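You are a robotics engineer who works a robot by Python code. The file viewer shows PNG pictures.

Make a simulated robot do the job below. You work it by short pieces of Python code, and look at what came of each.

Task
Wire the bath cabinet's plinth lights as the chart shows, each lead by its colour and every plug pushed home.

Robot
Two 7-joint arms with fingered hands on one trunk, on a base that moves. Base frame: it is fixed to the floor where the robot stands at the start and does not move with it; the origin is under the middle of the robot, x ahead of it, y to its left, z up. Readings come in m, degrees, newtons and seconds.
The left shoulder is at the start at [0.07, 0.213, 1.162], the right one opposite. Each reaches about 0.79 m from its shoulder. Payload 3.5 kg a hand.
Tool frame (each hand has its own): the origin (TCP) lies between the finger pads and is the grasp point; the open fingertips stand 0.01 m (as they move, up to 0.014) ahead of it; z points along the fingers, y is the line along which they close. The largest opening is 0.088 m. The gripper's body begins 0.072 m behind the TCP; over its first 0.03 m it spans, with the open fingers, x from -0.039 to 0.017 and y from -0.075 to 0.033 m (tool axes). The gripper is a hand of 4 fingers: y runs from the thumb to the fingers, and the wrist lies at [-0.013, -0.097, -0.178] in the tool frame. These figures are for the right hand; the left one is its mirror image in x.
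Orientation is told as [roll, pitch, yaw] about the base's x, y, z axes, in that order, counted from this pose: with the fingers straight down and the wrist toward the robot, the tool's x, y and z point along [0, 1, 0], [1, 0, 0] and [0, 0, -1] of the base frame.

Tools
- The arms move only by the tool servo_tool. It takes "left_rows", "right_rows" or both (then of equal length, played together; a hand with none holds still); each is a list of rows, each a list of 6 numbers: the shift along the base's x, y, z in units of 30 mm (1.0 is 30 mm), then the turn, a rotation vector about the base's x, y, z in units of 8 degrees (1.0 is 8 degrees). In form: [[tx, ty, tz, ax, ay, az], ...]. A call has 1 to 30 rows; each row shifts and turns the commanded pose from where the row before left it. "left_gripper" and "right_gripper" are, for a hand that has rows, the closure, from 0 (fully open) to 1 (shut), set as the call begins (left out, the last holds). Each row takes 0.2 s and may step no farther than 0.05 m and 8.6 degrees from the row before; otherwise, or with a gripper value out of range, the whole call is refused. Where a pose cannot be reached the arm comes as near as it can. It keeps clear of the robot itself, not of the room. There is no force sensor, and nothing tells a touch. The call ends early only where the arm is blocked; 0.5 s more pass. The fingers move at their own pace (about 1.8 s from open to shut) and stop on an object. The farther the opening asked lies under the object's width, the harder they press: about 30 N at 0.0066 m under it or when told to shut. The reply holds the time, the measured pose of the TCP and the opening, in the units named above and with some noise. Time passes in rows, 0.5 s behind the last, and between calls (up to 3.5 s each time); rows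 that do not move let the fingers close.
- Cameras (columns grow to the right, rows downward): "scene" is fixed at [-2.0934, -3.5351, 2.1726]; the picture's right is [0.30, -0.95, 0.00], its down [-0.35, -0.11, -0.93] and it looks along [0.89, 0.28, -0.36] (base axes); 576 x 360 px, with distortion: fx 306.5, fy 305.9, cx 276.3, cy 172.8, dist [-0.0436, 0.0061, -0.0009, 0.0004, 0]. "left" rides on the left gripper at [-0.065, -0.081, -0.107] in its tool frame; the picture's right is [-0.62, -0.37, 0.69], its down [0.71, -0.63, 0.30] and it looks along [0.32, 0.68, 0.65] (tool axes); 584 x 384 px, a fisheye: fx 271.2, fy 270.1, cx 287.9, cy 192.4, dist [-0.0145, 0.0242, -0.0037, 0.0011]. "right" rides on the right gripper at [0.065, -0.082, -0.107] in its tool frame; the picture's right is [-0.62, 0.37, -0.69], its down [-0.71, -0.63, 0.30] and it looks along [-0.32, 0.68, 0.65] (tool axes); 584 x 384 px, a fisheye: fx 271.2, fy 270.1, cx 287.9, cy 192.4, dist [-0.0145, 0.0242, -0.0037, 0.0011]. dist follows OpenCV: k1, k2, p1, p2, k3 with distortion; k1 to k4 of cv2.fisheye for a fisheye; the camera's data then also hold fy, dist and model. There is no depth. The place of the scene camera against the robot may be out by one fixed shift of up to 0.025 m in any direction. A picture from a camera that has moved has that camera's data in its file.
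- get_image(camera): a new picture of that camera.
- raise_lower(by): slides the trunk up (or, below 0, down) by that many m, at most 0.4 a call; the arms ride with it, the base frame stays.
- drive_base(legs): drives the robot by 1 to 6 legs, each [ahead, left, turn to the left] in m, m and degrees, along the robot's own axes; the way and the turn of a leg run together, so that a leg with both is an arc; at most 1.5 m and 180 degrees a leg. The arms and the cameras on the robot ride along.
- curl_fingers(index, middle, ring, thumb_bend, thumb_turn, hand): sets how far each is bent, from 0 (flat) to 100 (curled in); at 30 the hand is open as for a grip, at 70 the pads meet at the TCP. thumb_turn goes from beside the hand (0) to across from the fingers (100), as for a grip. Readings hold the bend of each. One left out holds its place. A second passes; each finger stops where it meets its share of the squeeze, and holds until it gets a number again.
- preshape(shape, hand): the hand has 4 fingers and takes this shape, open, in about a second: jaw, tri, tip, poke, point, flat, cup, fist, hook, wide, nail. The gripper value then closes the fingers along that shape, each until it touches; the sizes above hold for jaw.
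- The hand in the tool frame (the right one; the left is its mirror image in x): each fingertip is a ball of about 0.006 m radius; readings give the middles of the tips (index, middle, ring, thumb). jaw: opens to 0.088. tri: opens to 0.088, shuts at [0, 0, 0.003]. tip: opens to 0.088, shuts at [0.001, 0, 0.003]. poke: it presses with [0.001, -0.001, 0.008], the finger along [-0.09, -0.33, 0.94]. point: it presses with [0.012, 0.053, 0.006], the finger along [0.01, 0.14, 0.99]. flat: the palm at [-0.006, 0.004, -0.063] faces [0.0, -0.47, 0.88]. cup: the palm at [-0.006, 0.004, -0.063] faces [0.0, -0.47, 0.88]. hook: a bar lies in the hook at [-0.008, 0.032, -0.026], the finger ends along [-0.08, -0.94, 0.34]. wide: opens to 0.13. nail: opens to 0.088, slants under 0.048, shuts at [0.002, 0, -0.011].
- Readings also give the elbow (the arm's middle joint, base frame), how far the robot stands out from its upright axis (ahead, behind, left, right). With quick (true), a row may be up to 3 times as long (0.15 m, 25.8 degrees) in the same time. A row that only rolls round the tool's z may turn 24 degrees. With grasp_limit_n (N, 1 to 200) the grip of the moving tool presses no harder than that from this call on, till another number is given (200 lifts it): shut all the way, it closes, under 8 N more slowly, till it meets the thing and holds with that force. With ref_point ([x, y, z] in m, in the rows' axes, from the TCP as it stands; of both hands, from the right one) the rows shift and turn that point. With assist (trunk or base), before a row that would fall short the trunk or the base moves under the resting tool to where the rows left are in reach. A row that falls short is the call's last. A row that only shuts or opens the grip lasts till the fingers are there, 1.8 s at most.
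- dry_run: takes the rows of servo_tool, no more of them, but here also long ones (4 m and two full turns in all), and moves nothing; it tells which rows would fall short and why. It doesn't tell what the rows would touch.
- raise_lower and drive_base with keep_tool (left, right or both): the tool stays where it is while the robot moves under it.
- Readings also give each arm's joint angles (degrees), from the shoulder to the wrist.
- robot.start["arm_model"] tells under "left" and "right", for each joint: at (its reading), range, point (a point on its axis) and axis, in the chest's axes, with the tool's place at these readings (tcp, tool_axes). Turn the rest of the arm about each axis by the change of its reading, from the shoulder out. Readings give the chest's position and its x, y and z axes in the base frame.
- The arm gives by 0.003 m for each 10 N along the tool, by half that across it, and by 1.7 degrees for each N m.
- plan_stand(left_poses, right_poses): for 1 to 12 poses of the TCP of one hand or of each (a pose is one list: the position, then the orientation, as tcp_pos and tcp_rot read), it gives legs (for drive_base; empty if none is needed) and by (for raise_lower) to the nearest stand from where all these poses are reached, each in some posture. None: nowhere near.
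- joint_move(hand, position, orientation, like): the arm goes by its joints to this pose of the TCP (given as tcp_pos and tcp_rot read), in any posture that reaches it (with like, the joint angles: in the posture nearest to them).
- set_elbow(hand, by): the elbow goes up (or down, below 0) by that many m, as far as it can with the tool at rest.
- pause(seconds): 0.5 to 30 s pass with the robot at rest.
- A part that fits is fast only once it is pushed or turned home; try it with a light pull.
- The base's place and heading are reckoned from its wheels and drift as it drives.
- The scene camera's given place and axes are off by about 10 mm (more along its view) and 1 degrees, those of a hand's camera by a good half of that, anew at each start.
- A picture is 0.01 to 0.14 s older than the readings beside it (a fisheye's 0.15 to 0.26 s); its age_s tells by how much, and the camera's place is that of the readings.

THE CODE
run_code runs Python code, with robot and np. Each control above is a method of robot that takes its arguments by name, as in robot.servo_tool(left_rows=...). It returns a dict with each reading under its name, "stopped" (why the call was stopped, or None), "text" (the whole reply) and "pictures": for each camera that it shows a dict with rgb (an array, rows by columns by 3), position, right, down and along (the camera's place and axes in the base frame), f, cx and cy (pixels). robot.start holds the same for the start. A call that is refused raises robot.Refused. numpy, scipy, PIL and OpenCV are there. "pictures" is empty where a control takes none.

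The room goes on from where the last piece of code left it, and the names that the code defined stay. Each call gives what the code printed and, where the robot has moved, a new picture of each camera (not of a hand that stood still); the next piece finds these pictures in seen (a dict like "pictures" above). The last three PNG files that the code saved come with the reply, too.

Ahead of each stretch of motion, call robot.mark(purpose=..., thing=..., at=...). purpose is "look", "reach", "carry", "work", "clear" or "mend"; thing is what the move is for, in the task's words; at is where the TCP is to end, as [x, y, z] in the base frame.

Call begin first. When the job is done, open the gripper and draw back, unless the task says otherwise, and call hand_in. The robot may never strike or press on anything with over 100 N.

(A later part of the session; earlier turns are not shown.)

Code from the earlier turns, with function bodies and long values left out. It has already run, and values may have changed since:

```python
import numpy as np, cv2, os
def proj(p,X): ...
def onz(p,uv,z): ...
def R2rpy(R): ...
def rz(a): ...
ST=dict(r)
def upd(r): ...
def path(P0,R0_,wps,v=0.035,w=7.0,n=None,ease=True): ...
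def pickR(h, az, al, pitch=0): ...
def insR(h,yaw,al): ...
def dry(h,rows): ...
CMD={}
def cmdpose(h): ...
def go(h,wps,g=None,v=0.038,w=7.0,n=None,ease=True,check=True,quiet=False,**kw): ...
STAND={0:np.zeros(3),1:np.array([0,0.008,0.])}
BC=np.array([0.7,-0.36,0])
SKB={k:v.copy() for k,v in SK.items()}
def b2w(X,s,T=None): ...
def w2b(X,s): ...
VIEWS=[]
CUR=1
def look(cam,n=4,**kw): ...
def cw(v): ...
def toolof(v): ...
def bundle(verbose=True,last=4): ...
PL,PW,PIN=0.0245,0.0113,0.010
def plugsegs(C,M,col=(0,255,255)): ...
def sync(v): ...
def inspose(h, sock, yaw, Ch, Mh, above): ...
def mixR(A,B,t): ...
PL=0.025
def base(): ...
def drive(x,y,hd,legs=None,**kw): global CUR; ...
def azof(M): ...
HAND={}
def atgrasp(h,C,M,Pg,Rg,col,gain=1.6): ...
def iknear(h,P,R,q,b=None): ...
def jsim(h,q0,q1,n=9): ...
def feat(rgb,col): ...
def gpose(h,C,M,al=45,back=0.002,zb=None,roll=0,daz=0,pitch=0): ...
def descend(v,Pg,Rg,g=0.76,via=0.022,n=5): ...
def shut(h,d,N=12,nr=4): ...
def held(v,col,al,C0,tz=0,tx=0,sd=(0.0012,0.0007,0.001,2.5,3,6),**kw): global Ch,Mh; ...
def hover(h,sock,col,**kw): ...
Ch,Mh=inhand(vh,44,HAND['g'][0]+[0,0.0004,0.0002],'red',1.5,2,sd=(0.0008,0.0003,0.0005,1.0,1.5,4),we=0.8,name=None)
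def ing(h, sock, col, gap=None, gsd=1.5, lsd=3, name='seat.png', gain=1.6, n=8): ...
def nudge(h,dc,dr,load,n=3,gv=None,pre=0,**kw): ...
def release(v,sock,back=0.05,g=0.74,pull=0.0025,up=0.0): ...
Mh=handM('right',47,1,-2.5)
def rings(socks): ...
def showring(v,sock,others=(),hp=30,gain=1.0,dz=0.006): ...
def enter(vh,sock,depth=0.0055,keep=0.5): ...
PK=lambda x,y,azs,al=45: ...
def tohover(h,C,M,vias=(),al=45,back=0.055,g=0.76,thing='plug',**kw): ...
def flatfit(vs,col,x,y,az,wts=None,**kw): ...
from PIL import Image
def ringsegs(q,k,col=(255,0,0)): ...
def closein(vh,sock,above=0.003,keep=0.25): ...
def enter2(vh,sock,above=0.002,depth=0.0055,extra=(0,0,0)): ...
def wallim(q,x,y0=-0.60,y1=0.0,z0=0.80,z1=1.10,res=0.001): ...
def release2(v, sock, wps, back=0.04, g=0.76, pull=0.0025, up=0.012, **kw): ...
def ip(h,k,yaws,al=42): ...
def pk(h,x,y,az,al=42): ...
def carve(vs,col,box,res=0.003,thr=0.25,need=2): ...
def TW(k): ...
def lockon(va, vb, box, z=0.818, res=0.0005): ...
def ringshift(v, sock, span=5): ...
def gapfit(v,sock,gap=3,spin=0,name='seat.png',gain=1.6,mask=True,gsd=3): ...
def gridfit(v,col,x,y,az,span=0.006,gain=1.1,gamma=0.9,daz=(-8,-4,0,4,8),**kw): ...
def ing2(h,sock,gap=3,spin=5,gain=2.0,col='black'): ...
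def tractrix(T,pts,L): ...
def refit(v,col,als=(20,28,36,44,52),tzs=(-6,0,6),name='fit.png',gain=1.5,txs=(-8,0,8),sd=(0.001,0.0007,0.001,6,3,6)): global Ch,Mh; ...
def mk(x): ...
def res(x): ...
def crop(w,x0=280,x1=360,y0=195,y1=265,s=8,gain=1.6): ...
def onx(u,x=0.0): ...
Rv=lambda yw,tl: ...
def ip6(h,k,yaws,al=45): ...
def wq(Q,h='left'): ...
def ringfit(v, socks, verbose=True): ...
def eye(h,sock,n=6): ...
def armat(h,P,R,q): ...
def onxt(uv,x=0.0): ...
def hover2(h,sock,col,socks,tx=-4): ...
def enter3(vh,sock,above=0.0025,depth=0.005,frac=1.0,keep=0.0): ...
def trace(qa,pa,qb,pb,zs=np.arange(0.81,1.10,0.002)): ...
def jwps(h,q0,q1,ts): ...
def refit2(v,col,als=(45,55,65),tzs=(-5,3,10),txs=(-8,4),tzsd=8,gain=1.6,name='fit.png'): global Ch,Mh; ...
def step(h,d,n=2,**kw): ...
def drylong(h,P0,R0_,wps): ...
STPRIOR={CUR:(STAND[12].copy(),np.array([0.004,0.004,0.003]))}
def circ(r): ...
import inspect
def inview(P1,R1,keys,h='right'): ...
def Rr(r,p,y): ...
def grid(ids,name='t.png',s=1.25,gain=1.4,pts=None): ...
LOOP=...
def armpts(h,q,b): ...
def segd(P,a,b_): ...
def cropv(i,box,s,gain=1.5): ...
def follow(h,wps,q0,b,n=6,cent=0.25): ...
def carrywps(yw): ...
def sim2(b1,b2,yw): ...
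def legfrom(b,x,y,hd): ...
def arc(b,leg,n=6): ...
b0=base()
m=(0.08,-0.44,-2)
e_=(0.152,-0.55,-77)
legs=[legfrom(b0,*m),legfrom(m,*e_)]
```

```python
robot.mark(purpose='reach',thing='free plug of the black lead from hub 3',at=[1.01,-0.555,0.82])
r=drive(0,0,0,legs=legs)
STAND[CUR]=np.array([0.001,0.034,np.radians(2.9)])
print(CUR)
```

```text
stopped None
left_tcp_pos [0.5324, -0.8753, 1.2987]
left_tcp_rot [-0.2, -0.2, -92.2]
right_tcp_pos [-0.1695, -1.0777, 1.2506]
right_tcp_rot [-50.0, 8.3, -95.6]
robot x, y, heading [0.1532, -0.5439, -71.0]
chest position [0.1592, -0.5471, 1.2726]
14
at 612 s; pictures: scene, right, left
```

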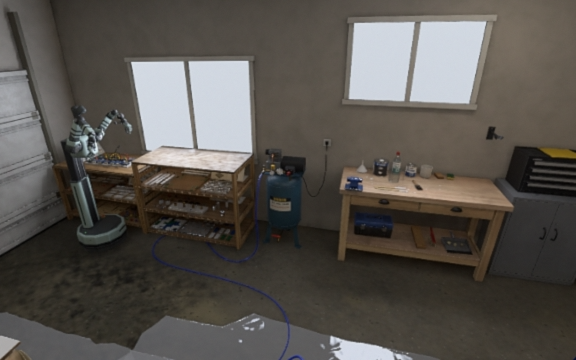

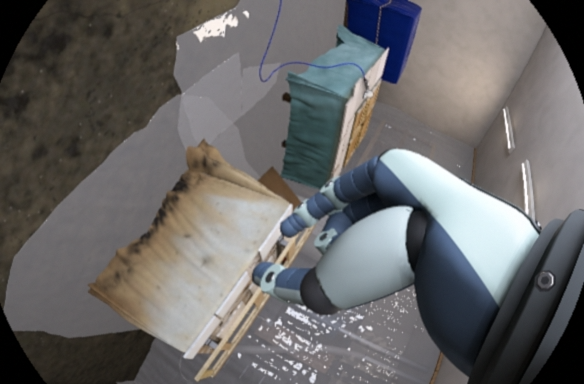

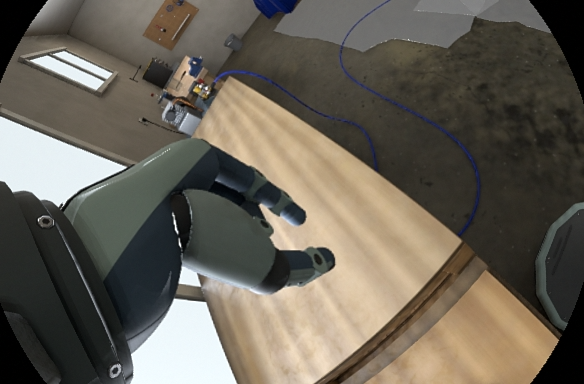

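```python
STAND[CUR]=np.array([0.001,0.032,np.radians(2.7)])
vL=look('left',6,skip=list(SKB)); q=cw(vL)
for uv in[(487,270),(430,328),(368,382)]: print('bench',np.round(onz(q,uv,0.8125),3))
for z in(0.9,0.95,1.0,1.05): print(z,[np.round(onz(q,uv,z)[:2],3).tolist() for uv in[(463,238),(400,312),(314,383),(230,77)]])
print(TW('T3'), b2w(SKB['DOORL'],CUR), ST['left_joint angles'], ST['left_width'])
sc_=robot.get_image(camera='scene')['pictures']['scene']
for uv in [(132.5,161.5),(234,172)]: print([np.round(onz(sc_,uv,z),2).tolist() for z in(0.95,1.0,1.05)])
```

```text
left 0 []
bench [ 0.478 -0.839  0.812]
bench [ 0.646 -0.828  0.812]
bench [ 0.844 -0.803  0.813]
0.9 [[0.471, -0.907], [0.65, -0.885], [0.917, -0.861], [0.622, -2.345]]
0.95 [[0.471, -0.895], [0.633, -0.876], [0.874, -0.854], [0.608, -2.192]]
1.0 [[0.472, -0.884], [0.616, -0.867], [0.83, -0.847], [0.593, -2.039]]
1.05 [[0.472, -0.873], [0.599, -0.858], [0.787, -0.841], [0.579, -1.887]]
(array([ 1.0113, -0.5588,  0.8182]), np.float64(-44.287664011486285)) [ 0.7027 -0.5945  0.8582] [163.2, 55.9, 56.2, 114.1, 69.3, -25.0, -49.5] 0.0199
[[0.72, -0.8, 0.95], [0.61, -0.91, 1.0], [0.49, -1.02, 1.05]]
[[0.77, -2.14, 0.95], [0.66, -2.2, 1.0], [0.54, -2.25, 1.05]]
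at 612 s; pictures: none, as the robot has not moved
```

```python
Tp,azT=TW('T3'); Rg_=pickR('left',azT,41); Pg_=Tp+[0,0,0.003]
P0,R0_=cmdpose('left')
Pv=Pg_-Rg_[:,2]*0.03+[0,-0.005,0.10]
wp=[((0.68,-0.83,1.25),Rr(-18,5,-50)),((0.83,-0.73,1.16),Rr(-28,10,-5)),((0.94,-0.60,1.04),Rr(-37,3,32)),(Pv,Rg_)]
print(Pv); drylong('left',P0,R0_,wp+[(Pg_,Rg_)])
q=np.array(ST['left_joint angles'],float)
for P_,R_ in wp+[(Pg_,Rg_)]: q=armat('left',np.array(P_),R_,q)
inview(Pv,Rg_,[Tp,'IN','DRIVER','3',(0.9,-0.44,0.86)],'left')
rows=path(P0,R0_,wp,0.04,7.5); print(len(rows)); print(dry('left',rows))
```

```text
[ 0.9972 -0.5501  0.9439]
7 left hand would fall short: row 3, 4, 5, 6, 7 (row 3: joint 1, 5 at its end (1 is at the shoulder); short by 0.088 m and 21.0 degrees; another posture of the arm reaches the last pose; with assist the robot looks for a place from which the rows are in reach)
q [167.  74.  46. 103.  81. -11. -35.] e 0.0207 elbow [ 0.66 -0.49  1.37] j5 [ 0.65 -0.68  1.48] wrist [ 0.68 -0.73  1.42] j7 [ 0.69 -0.76  1.38]
q [ 84. 100. 121.  97.  81.  11. -18.] e 0.0000 elbow [ 0.65 -0.42  1.29] j5 [ 0.75 -0.59  1.39] wrist [ 0.77 -0.63  1.33] j7 [ 0.79 -0.65  1.28]
q [ 99. 115.  78.  95.  45.  33.  -8.] e 0.0000 elbow [ 0.61 -0.35  1.25] j5 [ 0.78 -0.51  1.23] wrist [ 0.8  -0.55  1.18] j7 [ 0.84 -0.55  1.14]
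q [102. 104.  46.  75.  19.  33.   5.] e 0.0000 elbow [ 0.64 -0.4   1.24] j5 [ 0.8  -0.5   1.13] wrist [ 0.84 -0.53  1.07] j7 [ 0.88 -0.53  1.04]
q [56. 63. 23. 40.  4. 17. 69.] e 0.0000 elbow [ 0.66 -0.55  1.17] j5 [ 0.81 -0.55  1.01] wrist [ 0.85 -0.54  0.95] j7 [ 0.9  -0.54  0.91]
[ 0.92 -0.59  1.07] [('', 320, 304, 0.27), ('IN', 77, 439, 0.31), ('DRIVER', 172, 509, 0.26), ('3', 15, 365, 0.4), ('', 141, 340, 0.26)]
23
left hand would fall short: row 8, 9, 10, 11, 12, 13, 14, 15, 16, 17, 18, 19, 20, 21, 22, 23 (row 8: joint 1, 5 at its end (1 is at the shoulder); short by 0.015 m and 4.0 degrees; another posture of the arm reaches the last pose; with assist the robot looks for a place from which the rows are in reach)
at 612 s; pictures: scene
```

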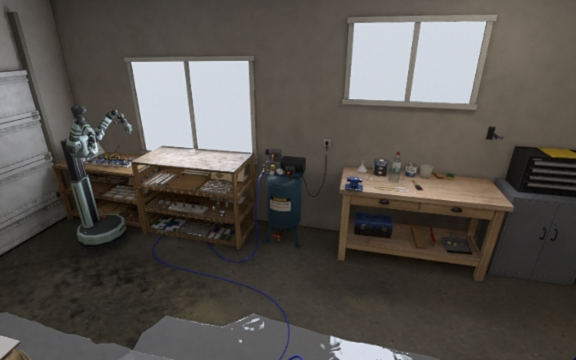

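```python
q0=np.array(ST['left_joint angles'],float)
Pm=np.array([0.96,-0.60,1.12])
for seed in ([135,70,-10,85,10,25,50],[140,75,10,90,20,25,25]):
    qm=armat('left',Pm,Rg_,np.array(seed,float)); jsim('left',q0,qm,7)
```

```text
q [167.  44. -51.  99.  20.  17.  57.] e 0.0000 elbow [ 0.61 -0.52  1.46] j5 [ 0.76 -0.59  1.3 ] wrist [ 0.8  -0.58  1.25] j7 [ 0.85 -0.58  1.21]
  tcp [ 0.53  -0.869  1.301] rpy [  0.  -1. -92.] wrist [ 0.55 -0.77  1.48] j5 [ 0.53 -0.71  1.52] elbow [ 0.62 -0.53  1.45]
  tcp [ 0.583 -0.89   1.246] rpy [ -8.   3. -69.] wrist [ 0.59 -0.8   1.43] j5 [ 0.56 -0.75  1.47] elbow [ 0.62 -0.53  1.45]
  tcp [ 0.652 -0.889  1.19 ] rpy [-14.   7. -45.] wrist [ 0.64 -0.8   1.37] j5 [ 0.61 -0.76  1.42] elbow [ 0.62 -0.54  1.45]
  tcp [ 0.732 -0.86   1.141] rpy [-17.   8. -21.] wrist [ 0.69 -0.77  1.32] j5 [ 0.66 -0.74  1.38] elbow [ 0.62 -0.54  1.45]
  tcp [ 0.817 -0.8    1.108] rpy [-22.   6.   3.] wrist [ 0.73 -0.73  1.28] j5 [ 0.7  -0.71  1.34] elbow [ 0.62 -0.53  1.45]
  tcp [ 0.897 -0.711  1.099] rpy [-29.   3.  26.] wrist [ 0.77 -0.66  1.25] j5 [ 0.74 -0.65  1.31] elbow [ 0.62 -0.53  1.45]
  tcp [ 0.96 -0.6   1.12] rpy [-41.  -0.  46.] wrist [ 0.8  -0.58  1.25] j5 [ 0.76 -0.59  1.3 ] elbow [ 0.61 -0.52  1.46]
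q [167.  44. -51.  99.  20.  17.  57.] e 0.0000 elbow [ 0.61 -0.52  1.46] j5 [ 0.76 -0.59  1.3 ] wrist [ 0.8  -0.58  1.25] j7 [ 0.85 -0.58  1.21]
  tcp [ 0.53  -0.869  1.301] rpy [  0.  -1. -92.] wrist [ 0.55 -0.77  1.48] j5 [ 0.53 -0.71  1.52] elbow [ 0.62 -0.53  1.45]
  tcp [ 0.583 -0.89   1.246] rpy [ -8.   3. -69.] wrist [ 0.59 -0.8   1.43] j5 [ 0.56 -0.75  1.47] elbow [ 0.62 -0.53  1.45]
  tcp [ 0.652 -0.889  1.19 ] rpy [-14.   7. -45.] wrist [ 0.64 -0.8   1.37] j5 [ 0.61 -0.76  1.42] elbow [ 0.62 -0.54  1.45]
  tcp [ 0.732 -0.86   1.141] rpy [-17.   8. -21.] wrist [ 0.69 -0.77  1.32] j5 [ 0.66 -0.74  1.38] elbow [ 0.62 -0.54  1.45]
  tcp [ 0.817 -0.8    1.108] rpy [-22.   6.   3.] wrist [ 0.73 -0.73  1.28] j5 [ 0.7  -0.71  1.34] elbow [ 0.62 -0.53  1.45]
  tcp [ 0.897 -0.711  1.099] rpy [-29.   3.  26.] wrist [ 0.77 -0.66  1.25] j5 [ 0.74 -0.65  1.31] elbow [ 0.62 -0.53  1.45]
  tcp [ 0.96 -0.6   1.12] rpy [-41.  -0.  46.] wrist [ 0.8  -0.58  1.25] j5 [ 0.76 -0.59  1.3 ] elbow [ 0.61 -0.52  1.46]
at 612 s; pictures: none, as the robot has not moved
```

```python
wp=[((0.585,-0.885,1.25),Rr(-8,3,-69)),((0.66,-0.88,1.20),Rr(-14,7,-45)),((0.745,-0.845,1.155),Rr(-17,8,-21)),((0.83,-0.78,1.115),Rr(-22,6,3)),((0.91,-0.69,1.075),Rr(-29,3,26)),((0.97,-0.595,1.02),Rr(-38,0,42)),(Pv,Rg_)]
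rows=path(P0,R0_,wp,0.04,7.8); print(len(rows)); print(dry('left',rows)); drylong('left',P0,R0_,wp+[(Pg_,Rg_)])
```

```text
23
every row is in reach
8 every row is in reach
at 612 s; pictures: scene
```

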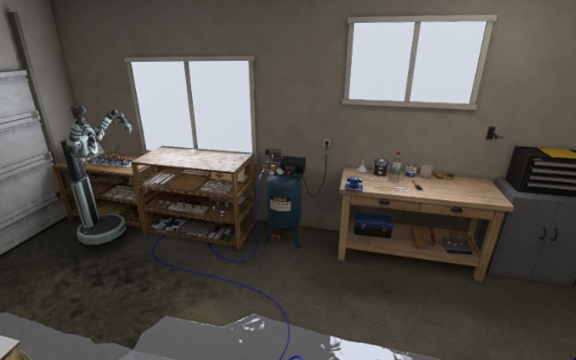

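```python
robot.mark(purpose='reach',thing='free plug of the black lead from hub 3',at=list(map(float,Pg_)))
r=go('left',wp,g=0.76,v=0.04,w=7.8); print(ST['left_elbow'])
```

```text
left 23 rows; stopped None pos [ 0.9947 -0.5465  0.9443] err mm [-2.5  3.6  0.4] rot err [-0.1  0.2 -0. ] w 0.0199 q [132.9, 120.6, 43.0, 76.1, 21.1, 40.3, -26.2] chest z 1.2731
[0.6025, -0.3757, 1.1658]
at 618 s; pictures: scene, left
```

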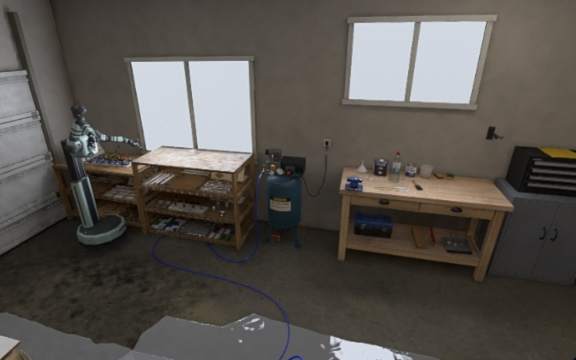

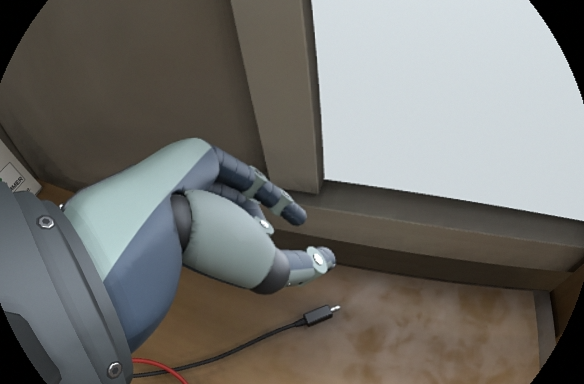

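```python
v=look('left',10,skip=list(SKB)); vP=v
q=cw(v); im=np.clip(cv2.resize(v['rgb'],None,fx=2.4,fy=2.4,interpolation=cv2.INTER_CUBIC)*1.2,0,255).astype(np.uint8).copy()
for k in SKB:
    for dz in(0,0.026):
        uv=proj(q,b2w(SKB[k],CUR)+[0,0,dz]); cv2.circle(im,tuple(int(x) for x in (uv+.5)*2.4),3,(0,255,255),-1)
uv=proj(q,Tp); cv2.circle(im,tuple(int(x) for x in (uv+.5)*2.4),3,(255,0,255),-1)
Image.fromarray(im).save('t.png')
```

```text
left 0 []
at 618 s; pictures: t.png
```

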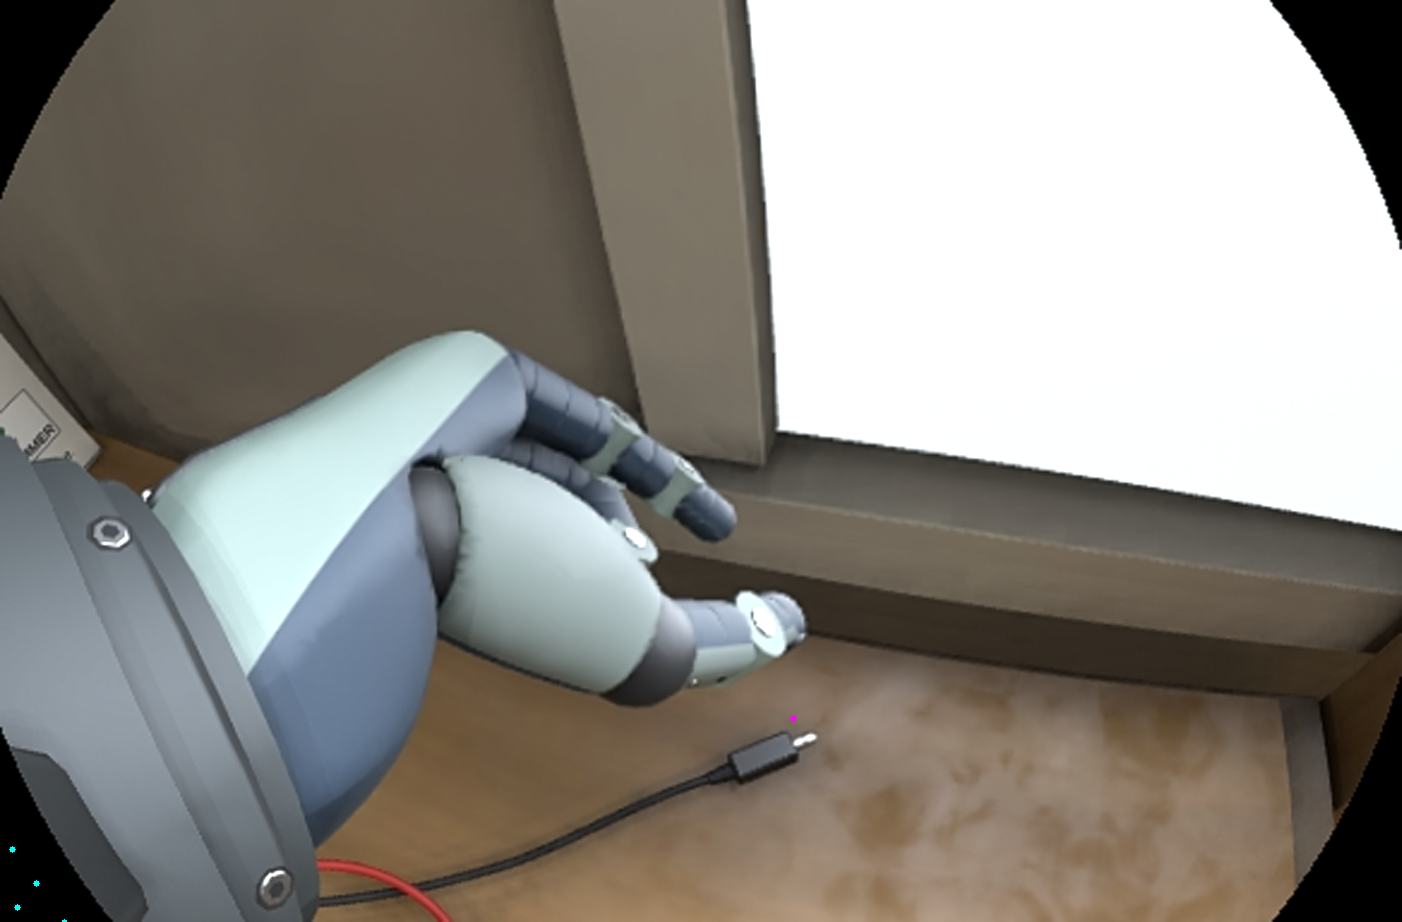

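```python
a=onz(q,(304,321),0.8182); b_=onz(q,(330,311),0.8182); print(a,b_)
c0=(a+b_)/2; az0=np.degrees(np.arctan2(*(b_-a)[1::-1])); print(c0,az0)
C,M=gridfit(v,'black',c0[0],c0[1],az0)
print(C,azof(M))
for uv in[(280,330),(240,348),(200,364),(170,371),(135,376)]: print('cable',np.round(onz(q,uv,0.8145),3),np.round(onz(q,uv,0.83),3))
for uv in[(133,359),(160,365),(187,383)]: print('red',[np.round(onz(q,uv,z)[:2],3).tolist() for z in(0.84,0.87,0.9)])
LP=np.array([b2w(w2b(p,13),CUR) for p in LOOP]); print(np.round(LP,2))
Pg,Rg=gpose('left',C,M,41,0.002,zb=0.818)
qq=np.array(ST['left_joint angles'],float); b=[*base(),ST['chest position'][2]]
W=armpts('left',qq,b); print('now clr %.3f'%segd(LP,W[3],W[5]))
out,em=follow('left',[CMD['left'],(Pg,Rg)],qq,b,n=5,cent=0); W=armpts('left',out[-1][0],b); print(np.round(out[-1][0]),np.round(W[3:6],2),'clr %.3f'%segd(LP,W[3],W[5]))
```

```text
[ 0.982  -0.5438  0.8182] [ 0.9996 -0.5628  0.8182]
[ 0.9908 -0.5533  0.8182] -47.32590234555494
black centre [ 0.9926 -0.5537  0.8181] az -45.7 pitch -0.1 roll -1.6 shifts [] costs [(-100.3, -2)]
[ 0.9926 -0.5537  0.8181] -45.74368439285795
cable [ 0.966 -0.526  0.814] [ 0.963 -0.53   0.83 ]
cable [ 0.934 -0.499  0.814] [ 0.933 -0.505  0.83 ]
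cable [ 0.901 -0.472  0.814] [ 0.902 -0.479  0.83 ]
cable [ 0.878 -0.448  0.814] [ 0.881 -0.457  0.83 ]
cable [ 0.85  -0.417  0.814] [ 0.854 -0.427  0.83 ]
red [[0.869, -0.422], [0.876, -0.444], [0.883, -0.466]]
red [[0.881, -0.451], [0.887, -0.469], [0.892, -0.487]]
red [[0.882, -0.482], [0.887, -0.496], [0.892, -0.511]]
[[ 0.78 -0.38  0.98]
 [ 0.8  -0.39  1.03]
 [ 0.8  -0.42  1.05]
 [ 0.78 -0.46  1.04]
 [ 0.74 -0.47  1.  ]
 [ 0.73 -0.43  1.  ]
 [ 0.7  -0.5   0.95]]
now clr 0.062
[161. 124.   5.  50.   2.  27. -32.] [[ 0.61 -0.43  1.11]
 [ 0.78 -0.5   0.99]
 [ 0.83 -0.53  0.95]] clr 0.022
at 618 s; pictures: fit.png
```

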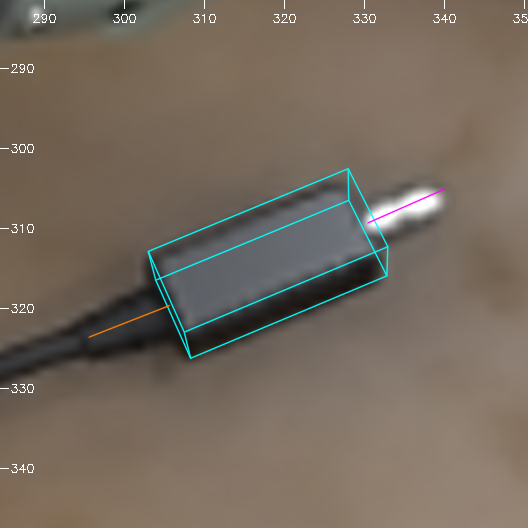

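```python
robot.mark(purpose='reach',thing='free plug of the black lead from hub 3',at=list(map(float,Pg)))
r=upd(robot.set_elbow(hand='left',by=0.10)); print(r['stopped'],ST['left_elbow'],ST['left_joint angles'],ST['left_tcp_pos'],ST['left_tcp_rot'])
qq=np.array(ST['left_joint angles'],float)
out,em=follow('left',[CMD['left'],(Pg,Rg)],qq,b,n=5,cent=0); W=armpts('left',out[-1][0],b); print(np.round(out[-1][0]),np.round(W[3:6],2),'clr %.3f'%segd(LP,W[3],W[5]))
```

```text
None [0.6468, -0.4053, 1.2582] [86.8, 102.1, 54.1, 76.2, 17.1, 31.7, 10.6] [0.9949, -0.5482, 0.9447] [-41.0, 0.2, 45.7]
[57. 70. 34. 50.  2. 24. 55.] [[ 0.67 -0.53  1.19]
 [ 0.8  -0.53  1.01]
 [ 0.83 -0.53  0.95]] clr 0.070
at 619 s; pictures: scene
```

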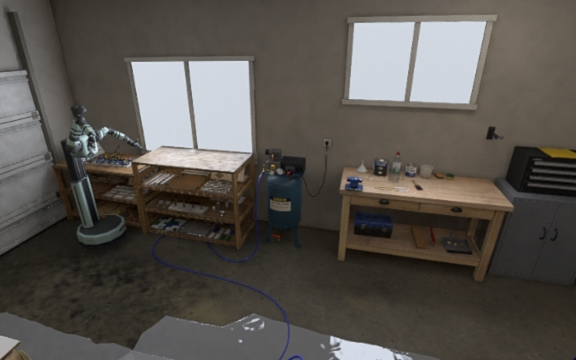

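```python
Ph=Pg-Rg[:,2]*0.028+[0,0,0.012]
r=go('left',[(Ph,Rg)],v=0.025); print(ST['left_elbow'])
W=armpts('left',ST['left_joint angles'],[*base(),ST['chest position'][2]]); print(np.round(W[3:6],2),'clr %.3f'%segd(LP,W[3],W[5]))
```

```text
left 6 rows; stopped None pos [ 0.9755 -0.537   0.8528] err mm [-1.7  0.  -0.3] rot err [-0.1  0.3 -0.2] w 0.0199 q [74.6, 84.2, 30.0, 66.8, 0.5, 29.9, 37.6] chest z 1.2711
[0.6664, -0.4815, 1.2382]
[[ 0.67 -0.48  1.24]
 [ 0.79 -0.5   1.05]
 [ 0.82 -0.51  0.98]] clr 0.043
at 621 s; pictures: scene, left
```

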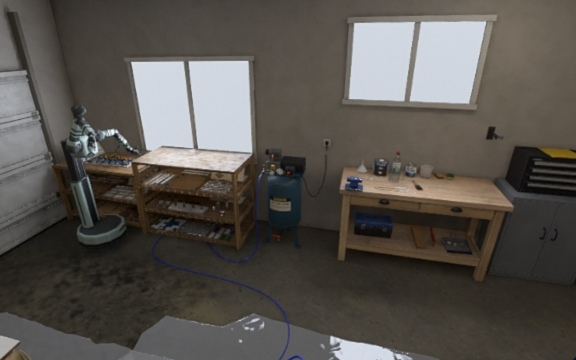

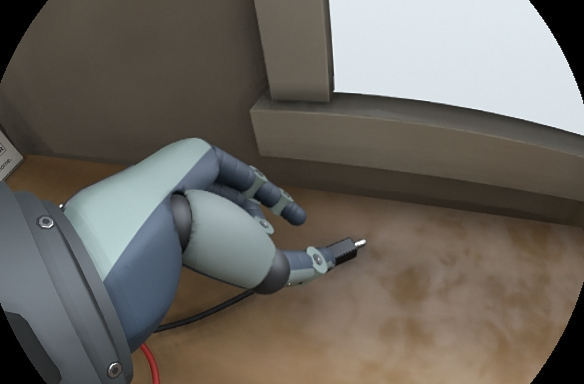

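```python
v=look('left',10,skip=list(SKB)); C,M=gridfit(v,'black',C[0],C[1],azof(M))
Pg,Rg=gpose('left',C,M,41,0.002,zb=0.818); print(Pg, CMD['left'][0]-toolof(v)[0])
```

```text
left 0 []
black centre [ 0.9886 -0.5528  0.8179] az -48.8 pitch 0.2 roll -0.9 shifts [] costs [(-88.0, -1)]
[ 0.9862 -0.5491  0.8199] [0.0026 0.0007 0.0003]
at 621 s; pictures: fit.png
```

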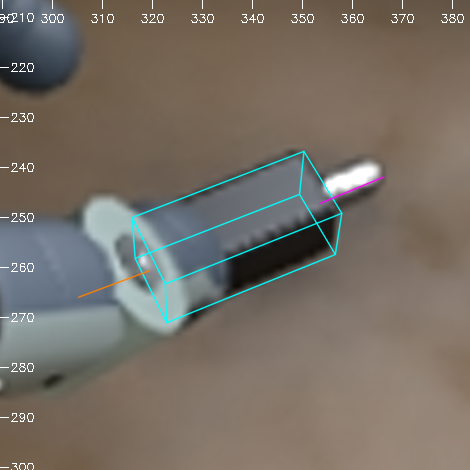

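```python
q=cw(v); a=onz(q,(365.6,240.8),0.8181); b_=onz(q,(354.6,245.0),0.8181); print(a,b_,PL)
ax=np.array([np.cos(np.radians(-45.7)),np.sin(np.radians(-45.7)),0]); c1=a-ax*(PL/2+PIN); print(c1)
C,M=flatfit([v],'black',c1[0],c1[1],-45.7,sd=(0.0005,0.0005,0.0003,0.7,1,1),gain=1.3,gamma=0.8)
```

```text
[ 1.004  -0.569   0.8181] [ 0.9986 -0.5625  0.8181] 0.025
[ 0.9882 -0.5529  0.8181]
black centre [ 0.9881 -0.5529  0.8181] az -46.0 pitch 0.2 roll -0.6 shifts [] costs [(-88.3, -1)]
at 621 s; pictures: fit.png
```

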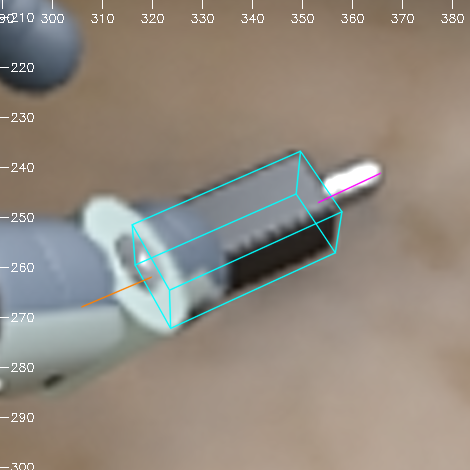

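```python
Pg,Rg=gpose('left',C,M,41,0.002,zb=0.818)
r=descend(v,Pg+[0.0007,0,0],Rg,n=4); print(ST['left_elbow'])
```

```text
left 4 rows; stopped None pos [ 0.9889 -0.5475  0.8216] err mm [2.7 1.9 1.7] rot err [-0.1 -0.1  0.7] w 0.0204 q [56.1, 72.2, 36.6, 52.5, 1.4, 25.6, 52.1] chest z 1.2729
[0.6664, -0.5199, 1.1931]
at 622 s; pictures: scene, left
```

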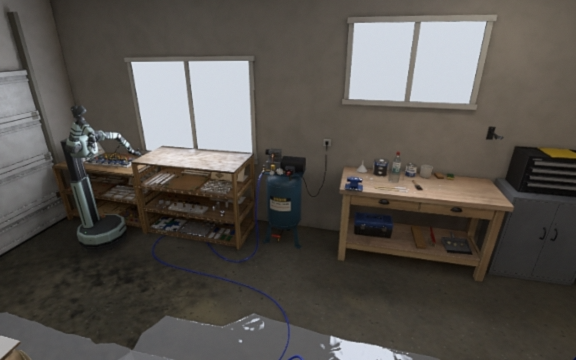

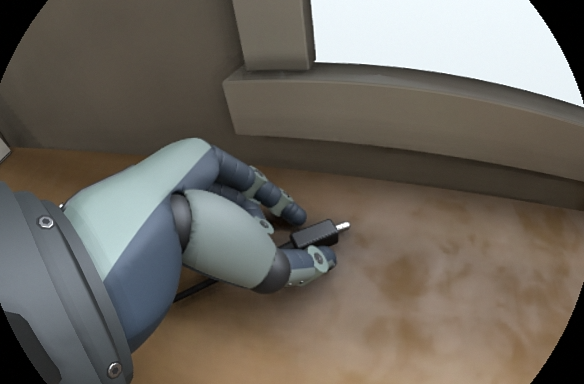

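```python
dfix=atgrasp('left',C,M,Pg,Rg,'black')
```

```text
left 0 []
hand is off by (readings) mm [3.2 1.8 1.5] | plug seen along/across/az [ 0.  -1.5 -2. ] -> fix [-1.1 -1.1 -1.5]
Traceback (most recent call last):
  File "code641", line 1, in <module>
    dfix=atgrasp('left',C,M,Pg,Rg,'black')
  File "code82", line 12, in atgrasp
    sheet([zoom(qt,Ci,46,7,gain=gain,gamma=0.75),zoom(qt,Ci,46,7,gain=gain,gamma=0.75,segs=plugsegs(*mk(a))+circ(qt,ft[0],0.006,(255,0,0))+circ(qt,ft[3],0.006,(255,0,0)))],'t.png')
                                                                                                            ~~~~^^^^^^^^^^^^^^^^^^^^^^^^^^
TypeError: circ() takes 1 positional argument but 4 were given
at 622 s; pictures: none, as the robot has not moved
```

```python
s0=plugsegs(C,M); print(s0[0])
def circ(q,c,r,col):
    c=np.array(c,float); d=c-q['position']; d/=np.linalg.norm(d); u=np.cross(d,[0.3,0.5,0.8]); u/=np.linalg.norm(u); w=np.cross(d,u)
    t=np.linspace(0,2*np.pi,25); P=[c+r*(np.cos(x)*u+np.sin(x)*w) for x in t]
    return [(P[i],P[i+1],col) for i in range(24)]
dfix=atgrasp('left',C,M,Pg,Rg,'black')
```

```text
(array([ 1.0008, -0.5581,  0.8232]), array([ 1.0007, -0.5581,  0.8127]), (0, 255, 255))
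left 0 []
hand is off by (readings) mm [3.2 1.8 1.5] | plug seen along/across/az [ 0.  -1.5 -1.9] -> fix [-1.1 -1.1 -1.5]
at 622 s; pictures: t.png
```

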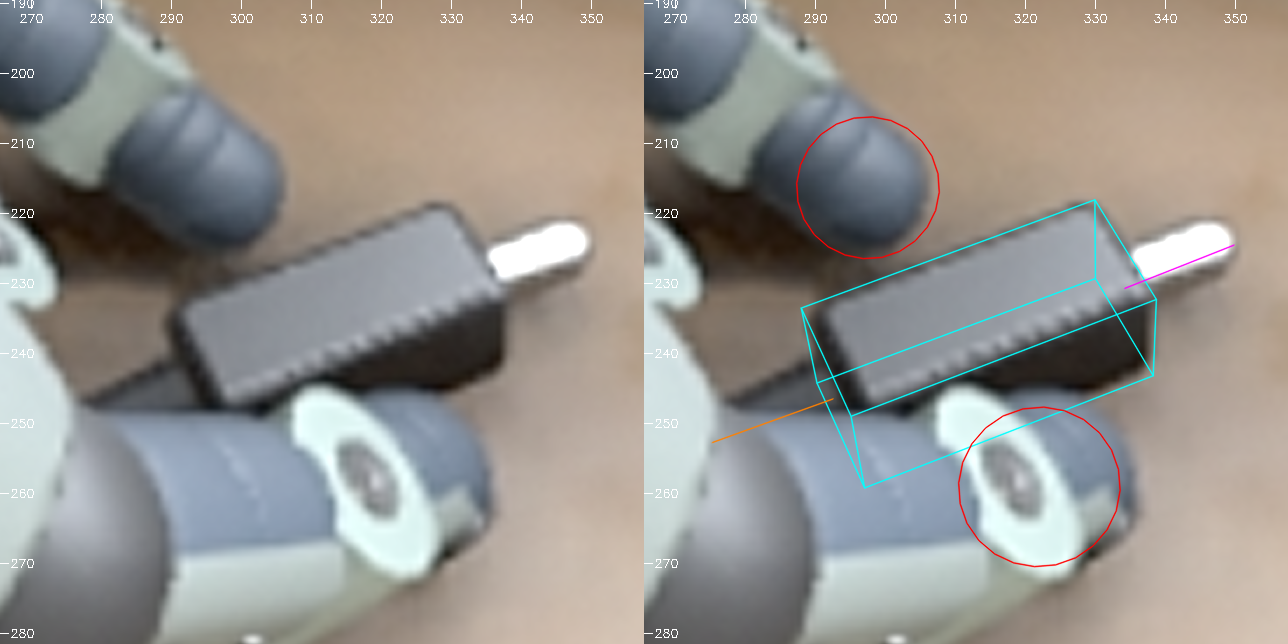

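```python
r=shut('left',dfix*[1,1,1.0],N=15)
```

```text
left 4 rows; stopped None pos [ 0.9891 -0.5478  0.8218] err [3.9 2.7 3.4] w 0.0034 q [56.0, 72.1, 36.7, 52.5, 1.6, 26.0, 52.3] chest z 1.2728
at 623 s; pictures: scene, left
```

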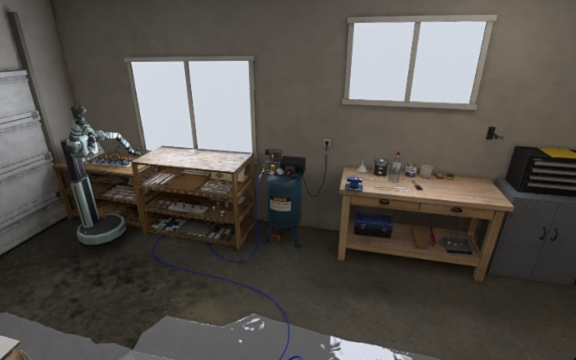

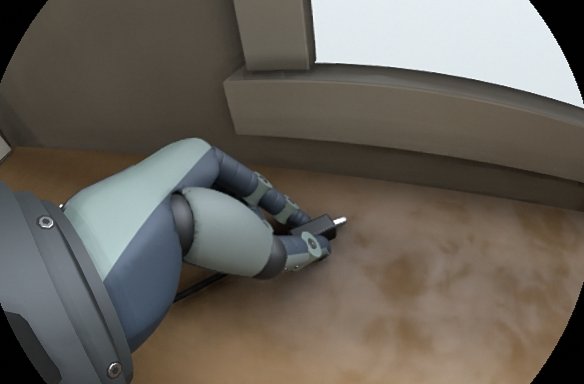

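```python
v=look('left',10,skip=list(SKB)); held(v,'black',41,Rg.T@(C-Pg),0,0,sd=(0.0012,0.0007,0.001,2.5,3,3))
print(ST['left_fingertips'],ST['left_width'],ST['left_tcp_pos'])
```

```text
left 0 []
in hand: d(mm) [-0.2  0.4  0.2] alpha,tz,tx [42.9  3.5 -2.5] tip [-0.0185  0.0012  0.0193]
pinch on the plug: along -1.8, side 0.3, up -0.3 mm
[[-0.0007, 0.0095, 0.0042], [0.0074, -0.0024, -0.0427], [0.0207, -0.0062, -0.049], [-0.0027, -0.0085, 0.0029]] 0.0034 [0.9891, -0.5478, 0.8218]
at 623 s; pictures: fit.png
```

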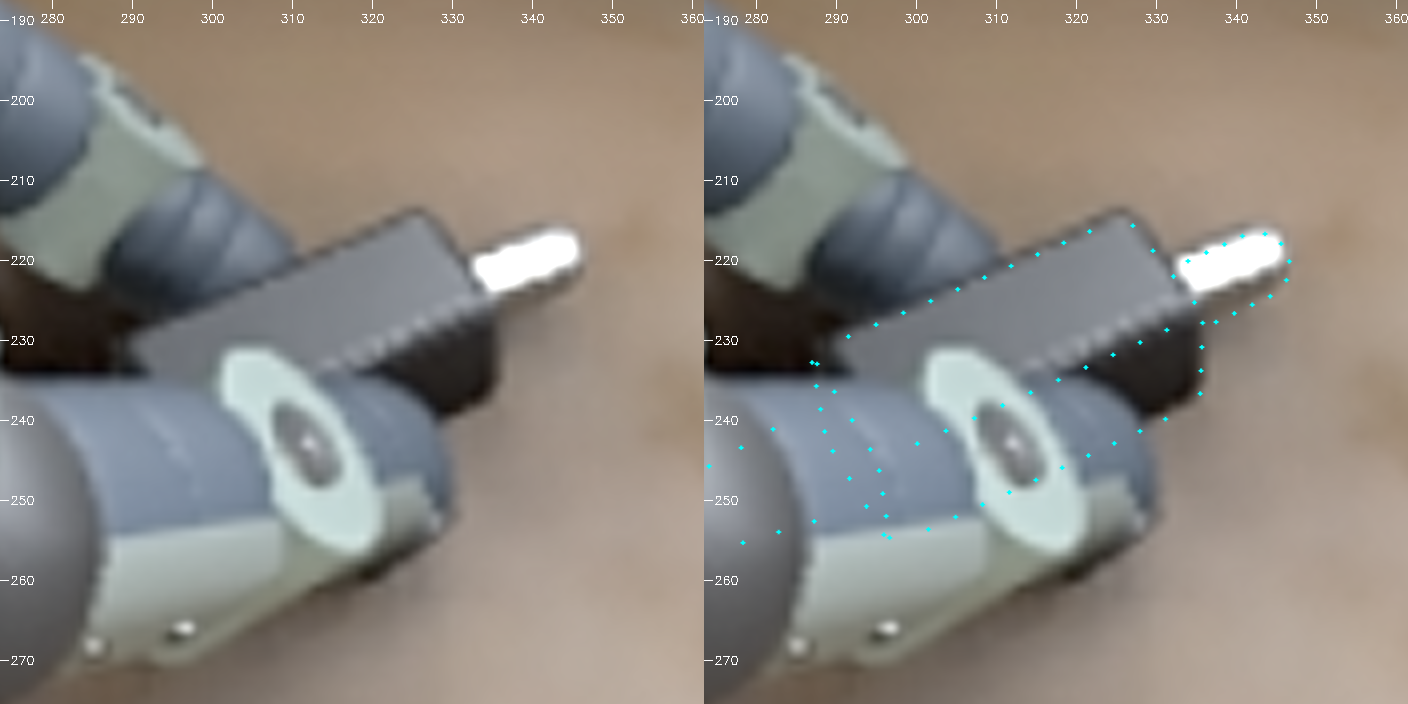

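```python
ids=[i for i,w in enumerate(VIEWS) if w['cam']=='left' and 'st' in w and w['st']['left_width']<0.008 and w['st']['left_tcp_pos'][2]<0.828]
for i in ids: print(i,VIEWS[i]['stand'],VIEWS[i]['st']['left_tcp_pos'],VIEWS[i]['st']['left_width'],np.round(np.array(VIEWS[i]['st']['left_fingertips'])[[0,3]]*1000,1).tolist())
sel=ids[-6:]
ims=[cropv(i,(275,195,355,275),5,gain=1.2) for i in sel]
while len(ims)<6: ims.append(ims[0]*0)
Image.fromarray(np.vstack([np.hstack(ims[:3]),np.hstack(ims[3:])])).save('t.png'); print(sel)
```

```text
29 2 [0.5405, -0.6726, 0.8213] 0.0055 [[-1.2, 9.3, 4.4], [-1.7, -10.4, 2.1]]
168 10 [0.9939, -0.5925, 0.8218] 0.0046 [[-3.8, 7.6, 3.8], [0.0, -10.9, 2.3]]
179 10 [0.9417, -0.6659, 0.8214] 0.002 [[-0.4, 10.9, 5.1], [-1.3, -9.0, 2.4]]
210 11 [0.5694, -0.5885, 0.8206] 0.0079 [[-5.8, 8.4, 4.5], [-2.9, -11.3, 2.1]]
310 14 [0.9891, -0.5478, 0.8218] 0.0034 [[-0.7, 9.5, 4.2], [-2.7, -8.5, 2.9]]
[29, 168, 179, 210, 310]
at 623 s; pictures: t.png
```

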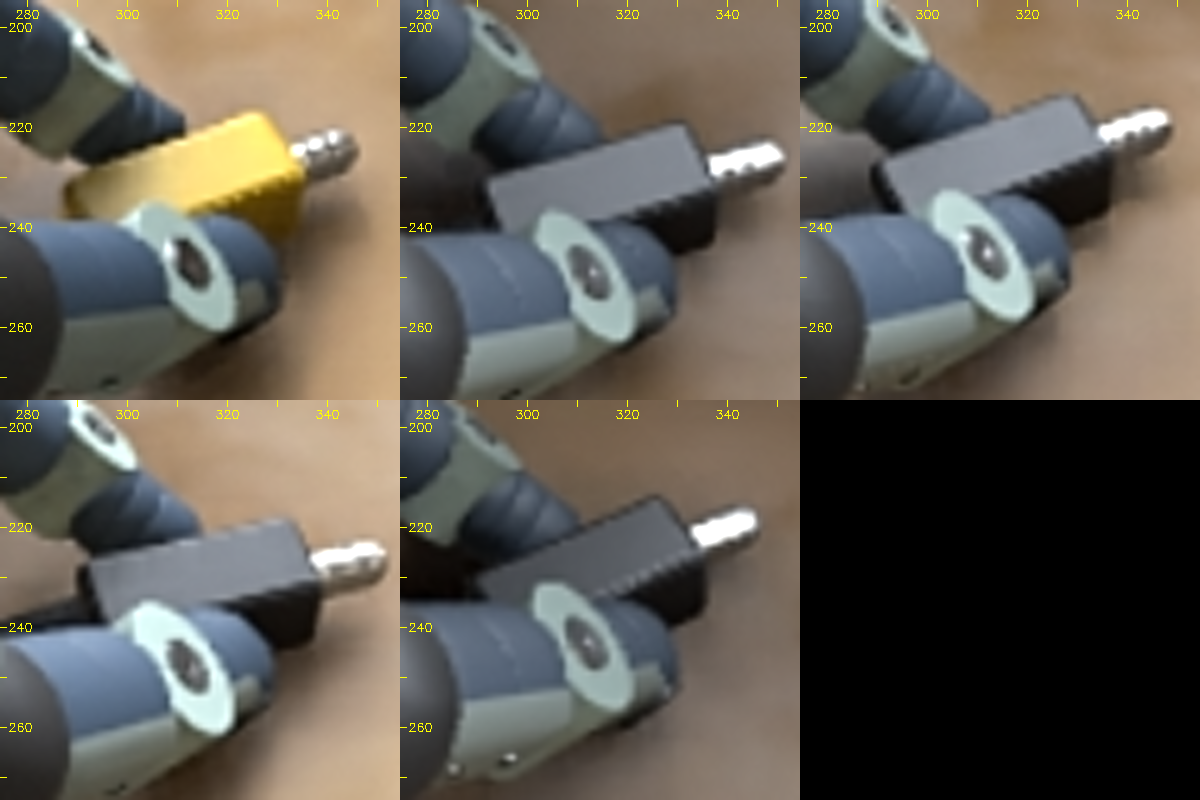

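```python
sync(v); R=CMD['left'][1]
wl=[(np.array([0.986,-0.549,0.86]),R),(np.array([0.987,-0.548,0.95]),R),(np.array([0.99,-0.525,1.015]),R)]
robot.mark(purpose='carry',thing='black plug to LAMP D IN',at=[0.64,-0.233,0.893])
r=go('left',wl,v=0.024); print(ST['left_elbow'])
```

```text
left 10 rows; stopped None pos [ 0.9867 -0.5252  1.0115] err mm [-3.3 -0.2 -3.5] rot err [ 0.1  0.4 -0.3] w 0.0022 q [87.8, 114.5, 71.7, 85.4, 27.9, 32.9, -1.5] chest z 1.2732
[0.613, -0.3586, 1.2682]
at 626 s; pictures: scene, left
```

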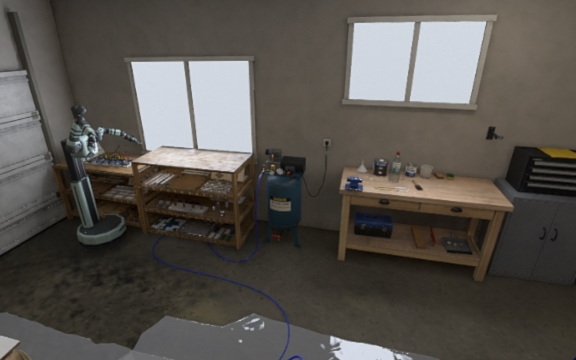

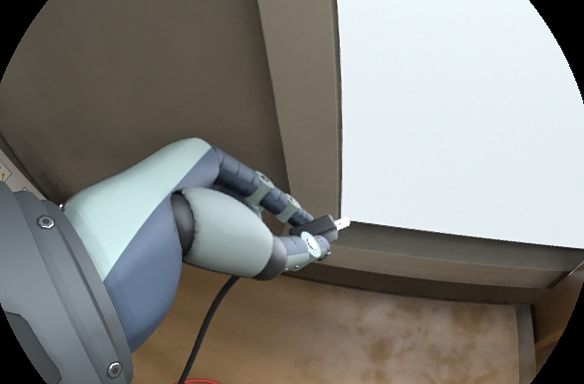

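```python
v=look('left',10,skip=list(SKB)); Cg,ag=HAND['g']; held(v,'black',ag[0],Cg,ag[1],ag[2],sd=(0.001,0.0006,0.0008,2.5,3,3))
STAND[CUR]=np.array([-0.012,0.033,np.radians(2.5)])
Sd=b2w(SKB['D'],CUR); print(Sd)
def sim3(b2,yw):
    b1=[*base(),ST['chest position'][2]]; Pl,Rl=CMD['left']; q1=np.array(ST['left_joint angles'],float)
    A=rz(b2[2]-b1[2]); P2=A@(Pl-[b1[0],b1[1],b1[3]])+[b2[0],b2[1],b2[3]]; R2=A@Rl; Ri=insR('left',yw,42)
    pts=[(P2,0),(Sd+[0.13,0.03,0.19],0.4),(Sd+[0.02,0.0,0.16],0.8),(Sd+[-0.06,-0.015,0.10],1),(Sd+[-0.06,-0.015,0.042],1),(Sd+[0,0,0.033],1),(Sd+[0,0,0.015],1)]
    out,em=follow('left',[(np.array(p),mixR(R2,Ri,t)) for p,t in pts],q1,b2,n=4)
    print(b2,yw,'P2',np.round(P2,2),'emax %.3f'%em,[int(o[2]) for o in out],'end',np.round(out[-1][0]),'elbow',np.round(armpts('left',out[-1][0],b2)[3],2))
for b2 in [(0.015,-0.10,-71,1.273),(0.0,-0.2,-71,1.273),(-0.05,-0.2,-71,1.273),(-0.05,-0.28,-71,1.273),(-0.03,-0.15,-80,1.273),(-0.03,-0.15,-71,1.273)]:
    sim3(b2,-55)
```

```text
left 0 []
in hand: d(mm) [1.  0.3 1. ] alpha,tz,tx [38.8  8.3 -3.8] tip [-0.0208  0.0034  0.0179]
pinch on the plug: along -2.9, side 0.3, up -1.1 mm
[ 0.6418 -0.2318  0.8581]
(0.015, -0.1, -71, 1.273) -55 P2 [ 0.85 -0.08  1.01] emax 0.012 [33, 3, 3, 9, 33, 36] end [ 95.  27.  -6. 107.  47.  55.   2.] elbow [ 0.46 -0.3   1.27]
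(0.0, -0.2, -71, 1.273) -55 P2 [ 0.84 -0.18  1.01] emax 0.006 [26, 15, 3, 3, 29, 32] end [  -3.   92.  105.  111.  -39.   64. -125.] elbow [ 0.51 -0.1   1.26]
(-0.05, -0.2, -71, 1.273) -55 P2 [ 0.79 -0.18  1.01] emax 0.000 [32, 26, 16, 26, 38, 41] end [  38.   94.   73.  103.  -22.   56. -115.] elbow [ 0.46 -0.1   1.26]
(-0.05, -0.28, -71, 1.273) -55 P2 [ 0.79 -0.26  1.01] emax 0.000 [24, 19, 17, 27, 39, 43] end [  43.   98.   53.  101.  -38.   48. -118.] elbow [ 0.45 -0.15  1.27]
(-0.03, -0.15, -80, 1.273) -55 P2 [ 0.8  -0.26  1.01] emax 0.000 [22, 22, 13, 23, 34, 37] end [  23.   96.   82.  106.  -19.   62. -103.] elbow [ 0.49 -0.12  1.28]
(-0.03, -0.15, -71, 1.273) -55 P2 [ 0.81 -0.13  1.01] emax 0.000 [37, 24, 16, 25, 35, 38] end [  34.   90.   85.  105.  -13.   63. -113.] elbow [ 0.48 -0.06  1.25]
at 627 s; pictures: fit.png
```

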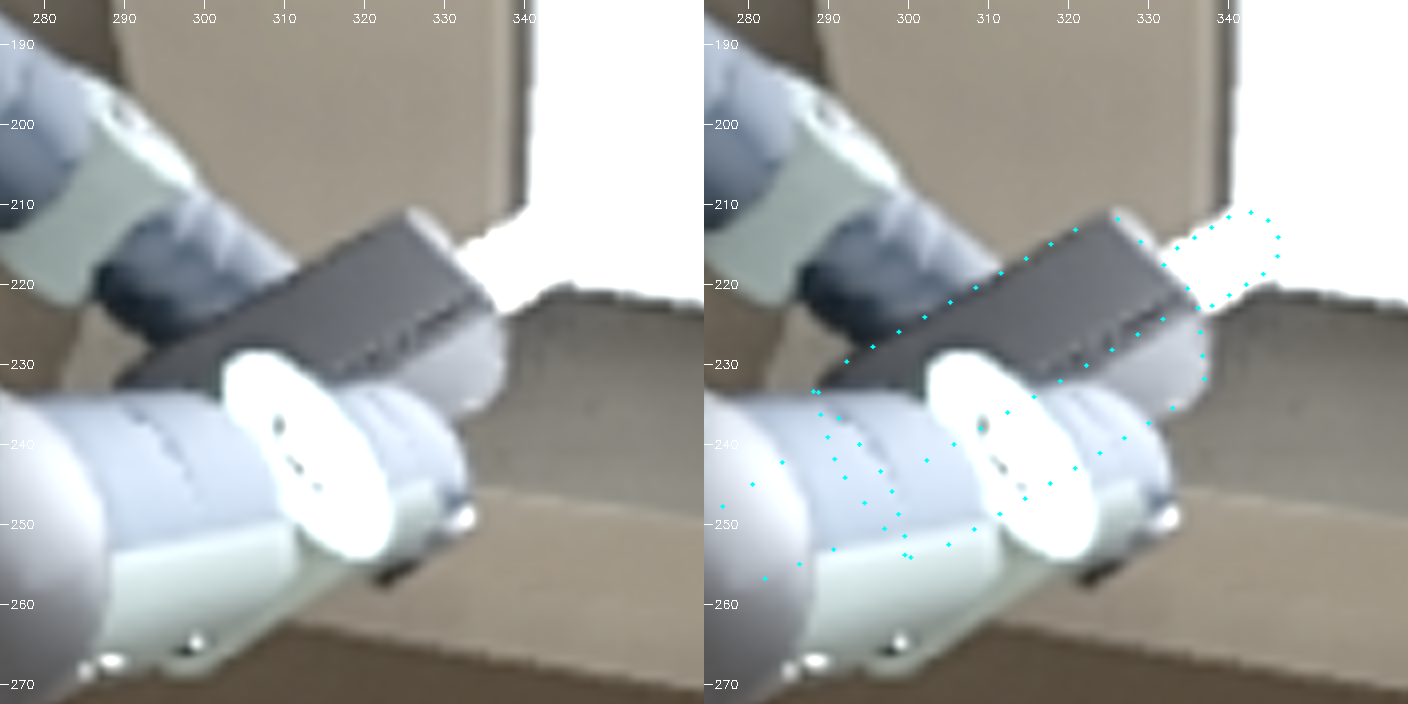

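```python
Image.fromarray(cropv(len(VIEWS)-1,(150,320,260,384),9,gain=1.8)).save('t.png')
Pi,Ri=inspose('left','D',-55,Ch,Mh,0.008); print(Pi,R2rpy(Ri))
P0,R0_=CMD['left']
for pm,tm in [((0.83,-0.32,1.07),0.5),((0.84,-0.33,1.06),0.6),((0.86,-0.34,1.07),0.4)]:
    w1=[((0.93,-0.43,1.06),mixR(R0_,Ri,tm*0.4)),(pm,mixR(R0_,Ri,tm))]
    drylong('left',P0,R0_,w1); q1=np.array(ST['left_joint angles'],float)
    for P_,R_ in w1: q1=armat('left',np.array(P_),R_,q1)
    for b2 in[(-0.05,-0.25,-71,1.273)]:
        q2,e=iknear('left',w1[-1][0],w1[-1][1],q1,b2); print('  at stand 2',np.round(q2),'%.3f'%e,R2rpy(w1[-1][1]))
qr=seen['right'] if 'right' in seen else None
```

```text
[ 0.6414 -0.2328  0.8938] [ 51.184    8.3462 -55.    ]
2 every row is in reach
q [ 77. 134.  81.  99.  25.  26. -31.] e 0.0000 elbow [ 0.54 -0.29  1.31] j5 [ 0.73 -0.38  1.24] wrist [ 0.78 -0.41  1.19] j7 [ 0.82 -0.41  1.16]
q [ 36. 144.  59. 110. -26.  16. -57.] e 0.0000 elbow [ 0.52 -0.34  1.45] j5 [ 0.63 -0.29  1.26] wrist [ 0.68 -0.31  1.21] j7 [ 0.73 -0.31  1.18]
  at stand 2 [ 16.  99. 144.  68.  36.  26. -56.] 0.000 [  7.2559 -18.64    -7.4452]
3 every row is in reach
q [ 75. 134.  82.  99.  24.  26. -35.] e 0.0000 elbow [ 0.54 -0.29  1.32] j5 [ 0.73 -0.39  1.24] wrist [ 0.78 -0.41  1.19] j7 [ 0.82 -0.41  1.16]
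q [ 42. 144.  62. 110. -19.  17. -73.] e 0.0000 elbow [ 0.51 -0.32  1.43] j5 [ 0.64 -0.31  1.25] wrist [ 0.69 -0.32  1.2 ] j7 [ 0.74 -0.33  1.17]
  at stand 2 [ 33.  92. 138.  62.  36.  29. -81.] 0.000 [ 17.9573 -16.4578 -18.7711]
2 every row is in reach
q [ 79. 135.  81.  99.  26.  27. -27.] e 0.0000 elbow [ 0.54 -0.29  1.3 ] j5 [ 0.73 -0.38  1.24] wrist [ 0.78 -0.41  1.19] j7 [ 0.82 -0.41  1.16]
q [ 45. 144.  67. 107. -12.  16. -46.] e 0.0000 elbow [ 0.51 -0.32  1.42] j5 [ 0.66 -0.31  1.26] wrist [ 0.71 -0.33  1.21] j7 [ 0.76 -0.33  1.18]
  at stand 2 [ 39.  86. 141.  52.  37.  31. -66.] 0.000 [ -3.7581 -18.7423   4.1843]
at 627 s; pictures: scene, t.png
```

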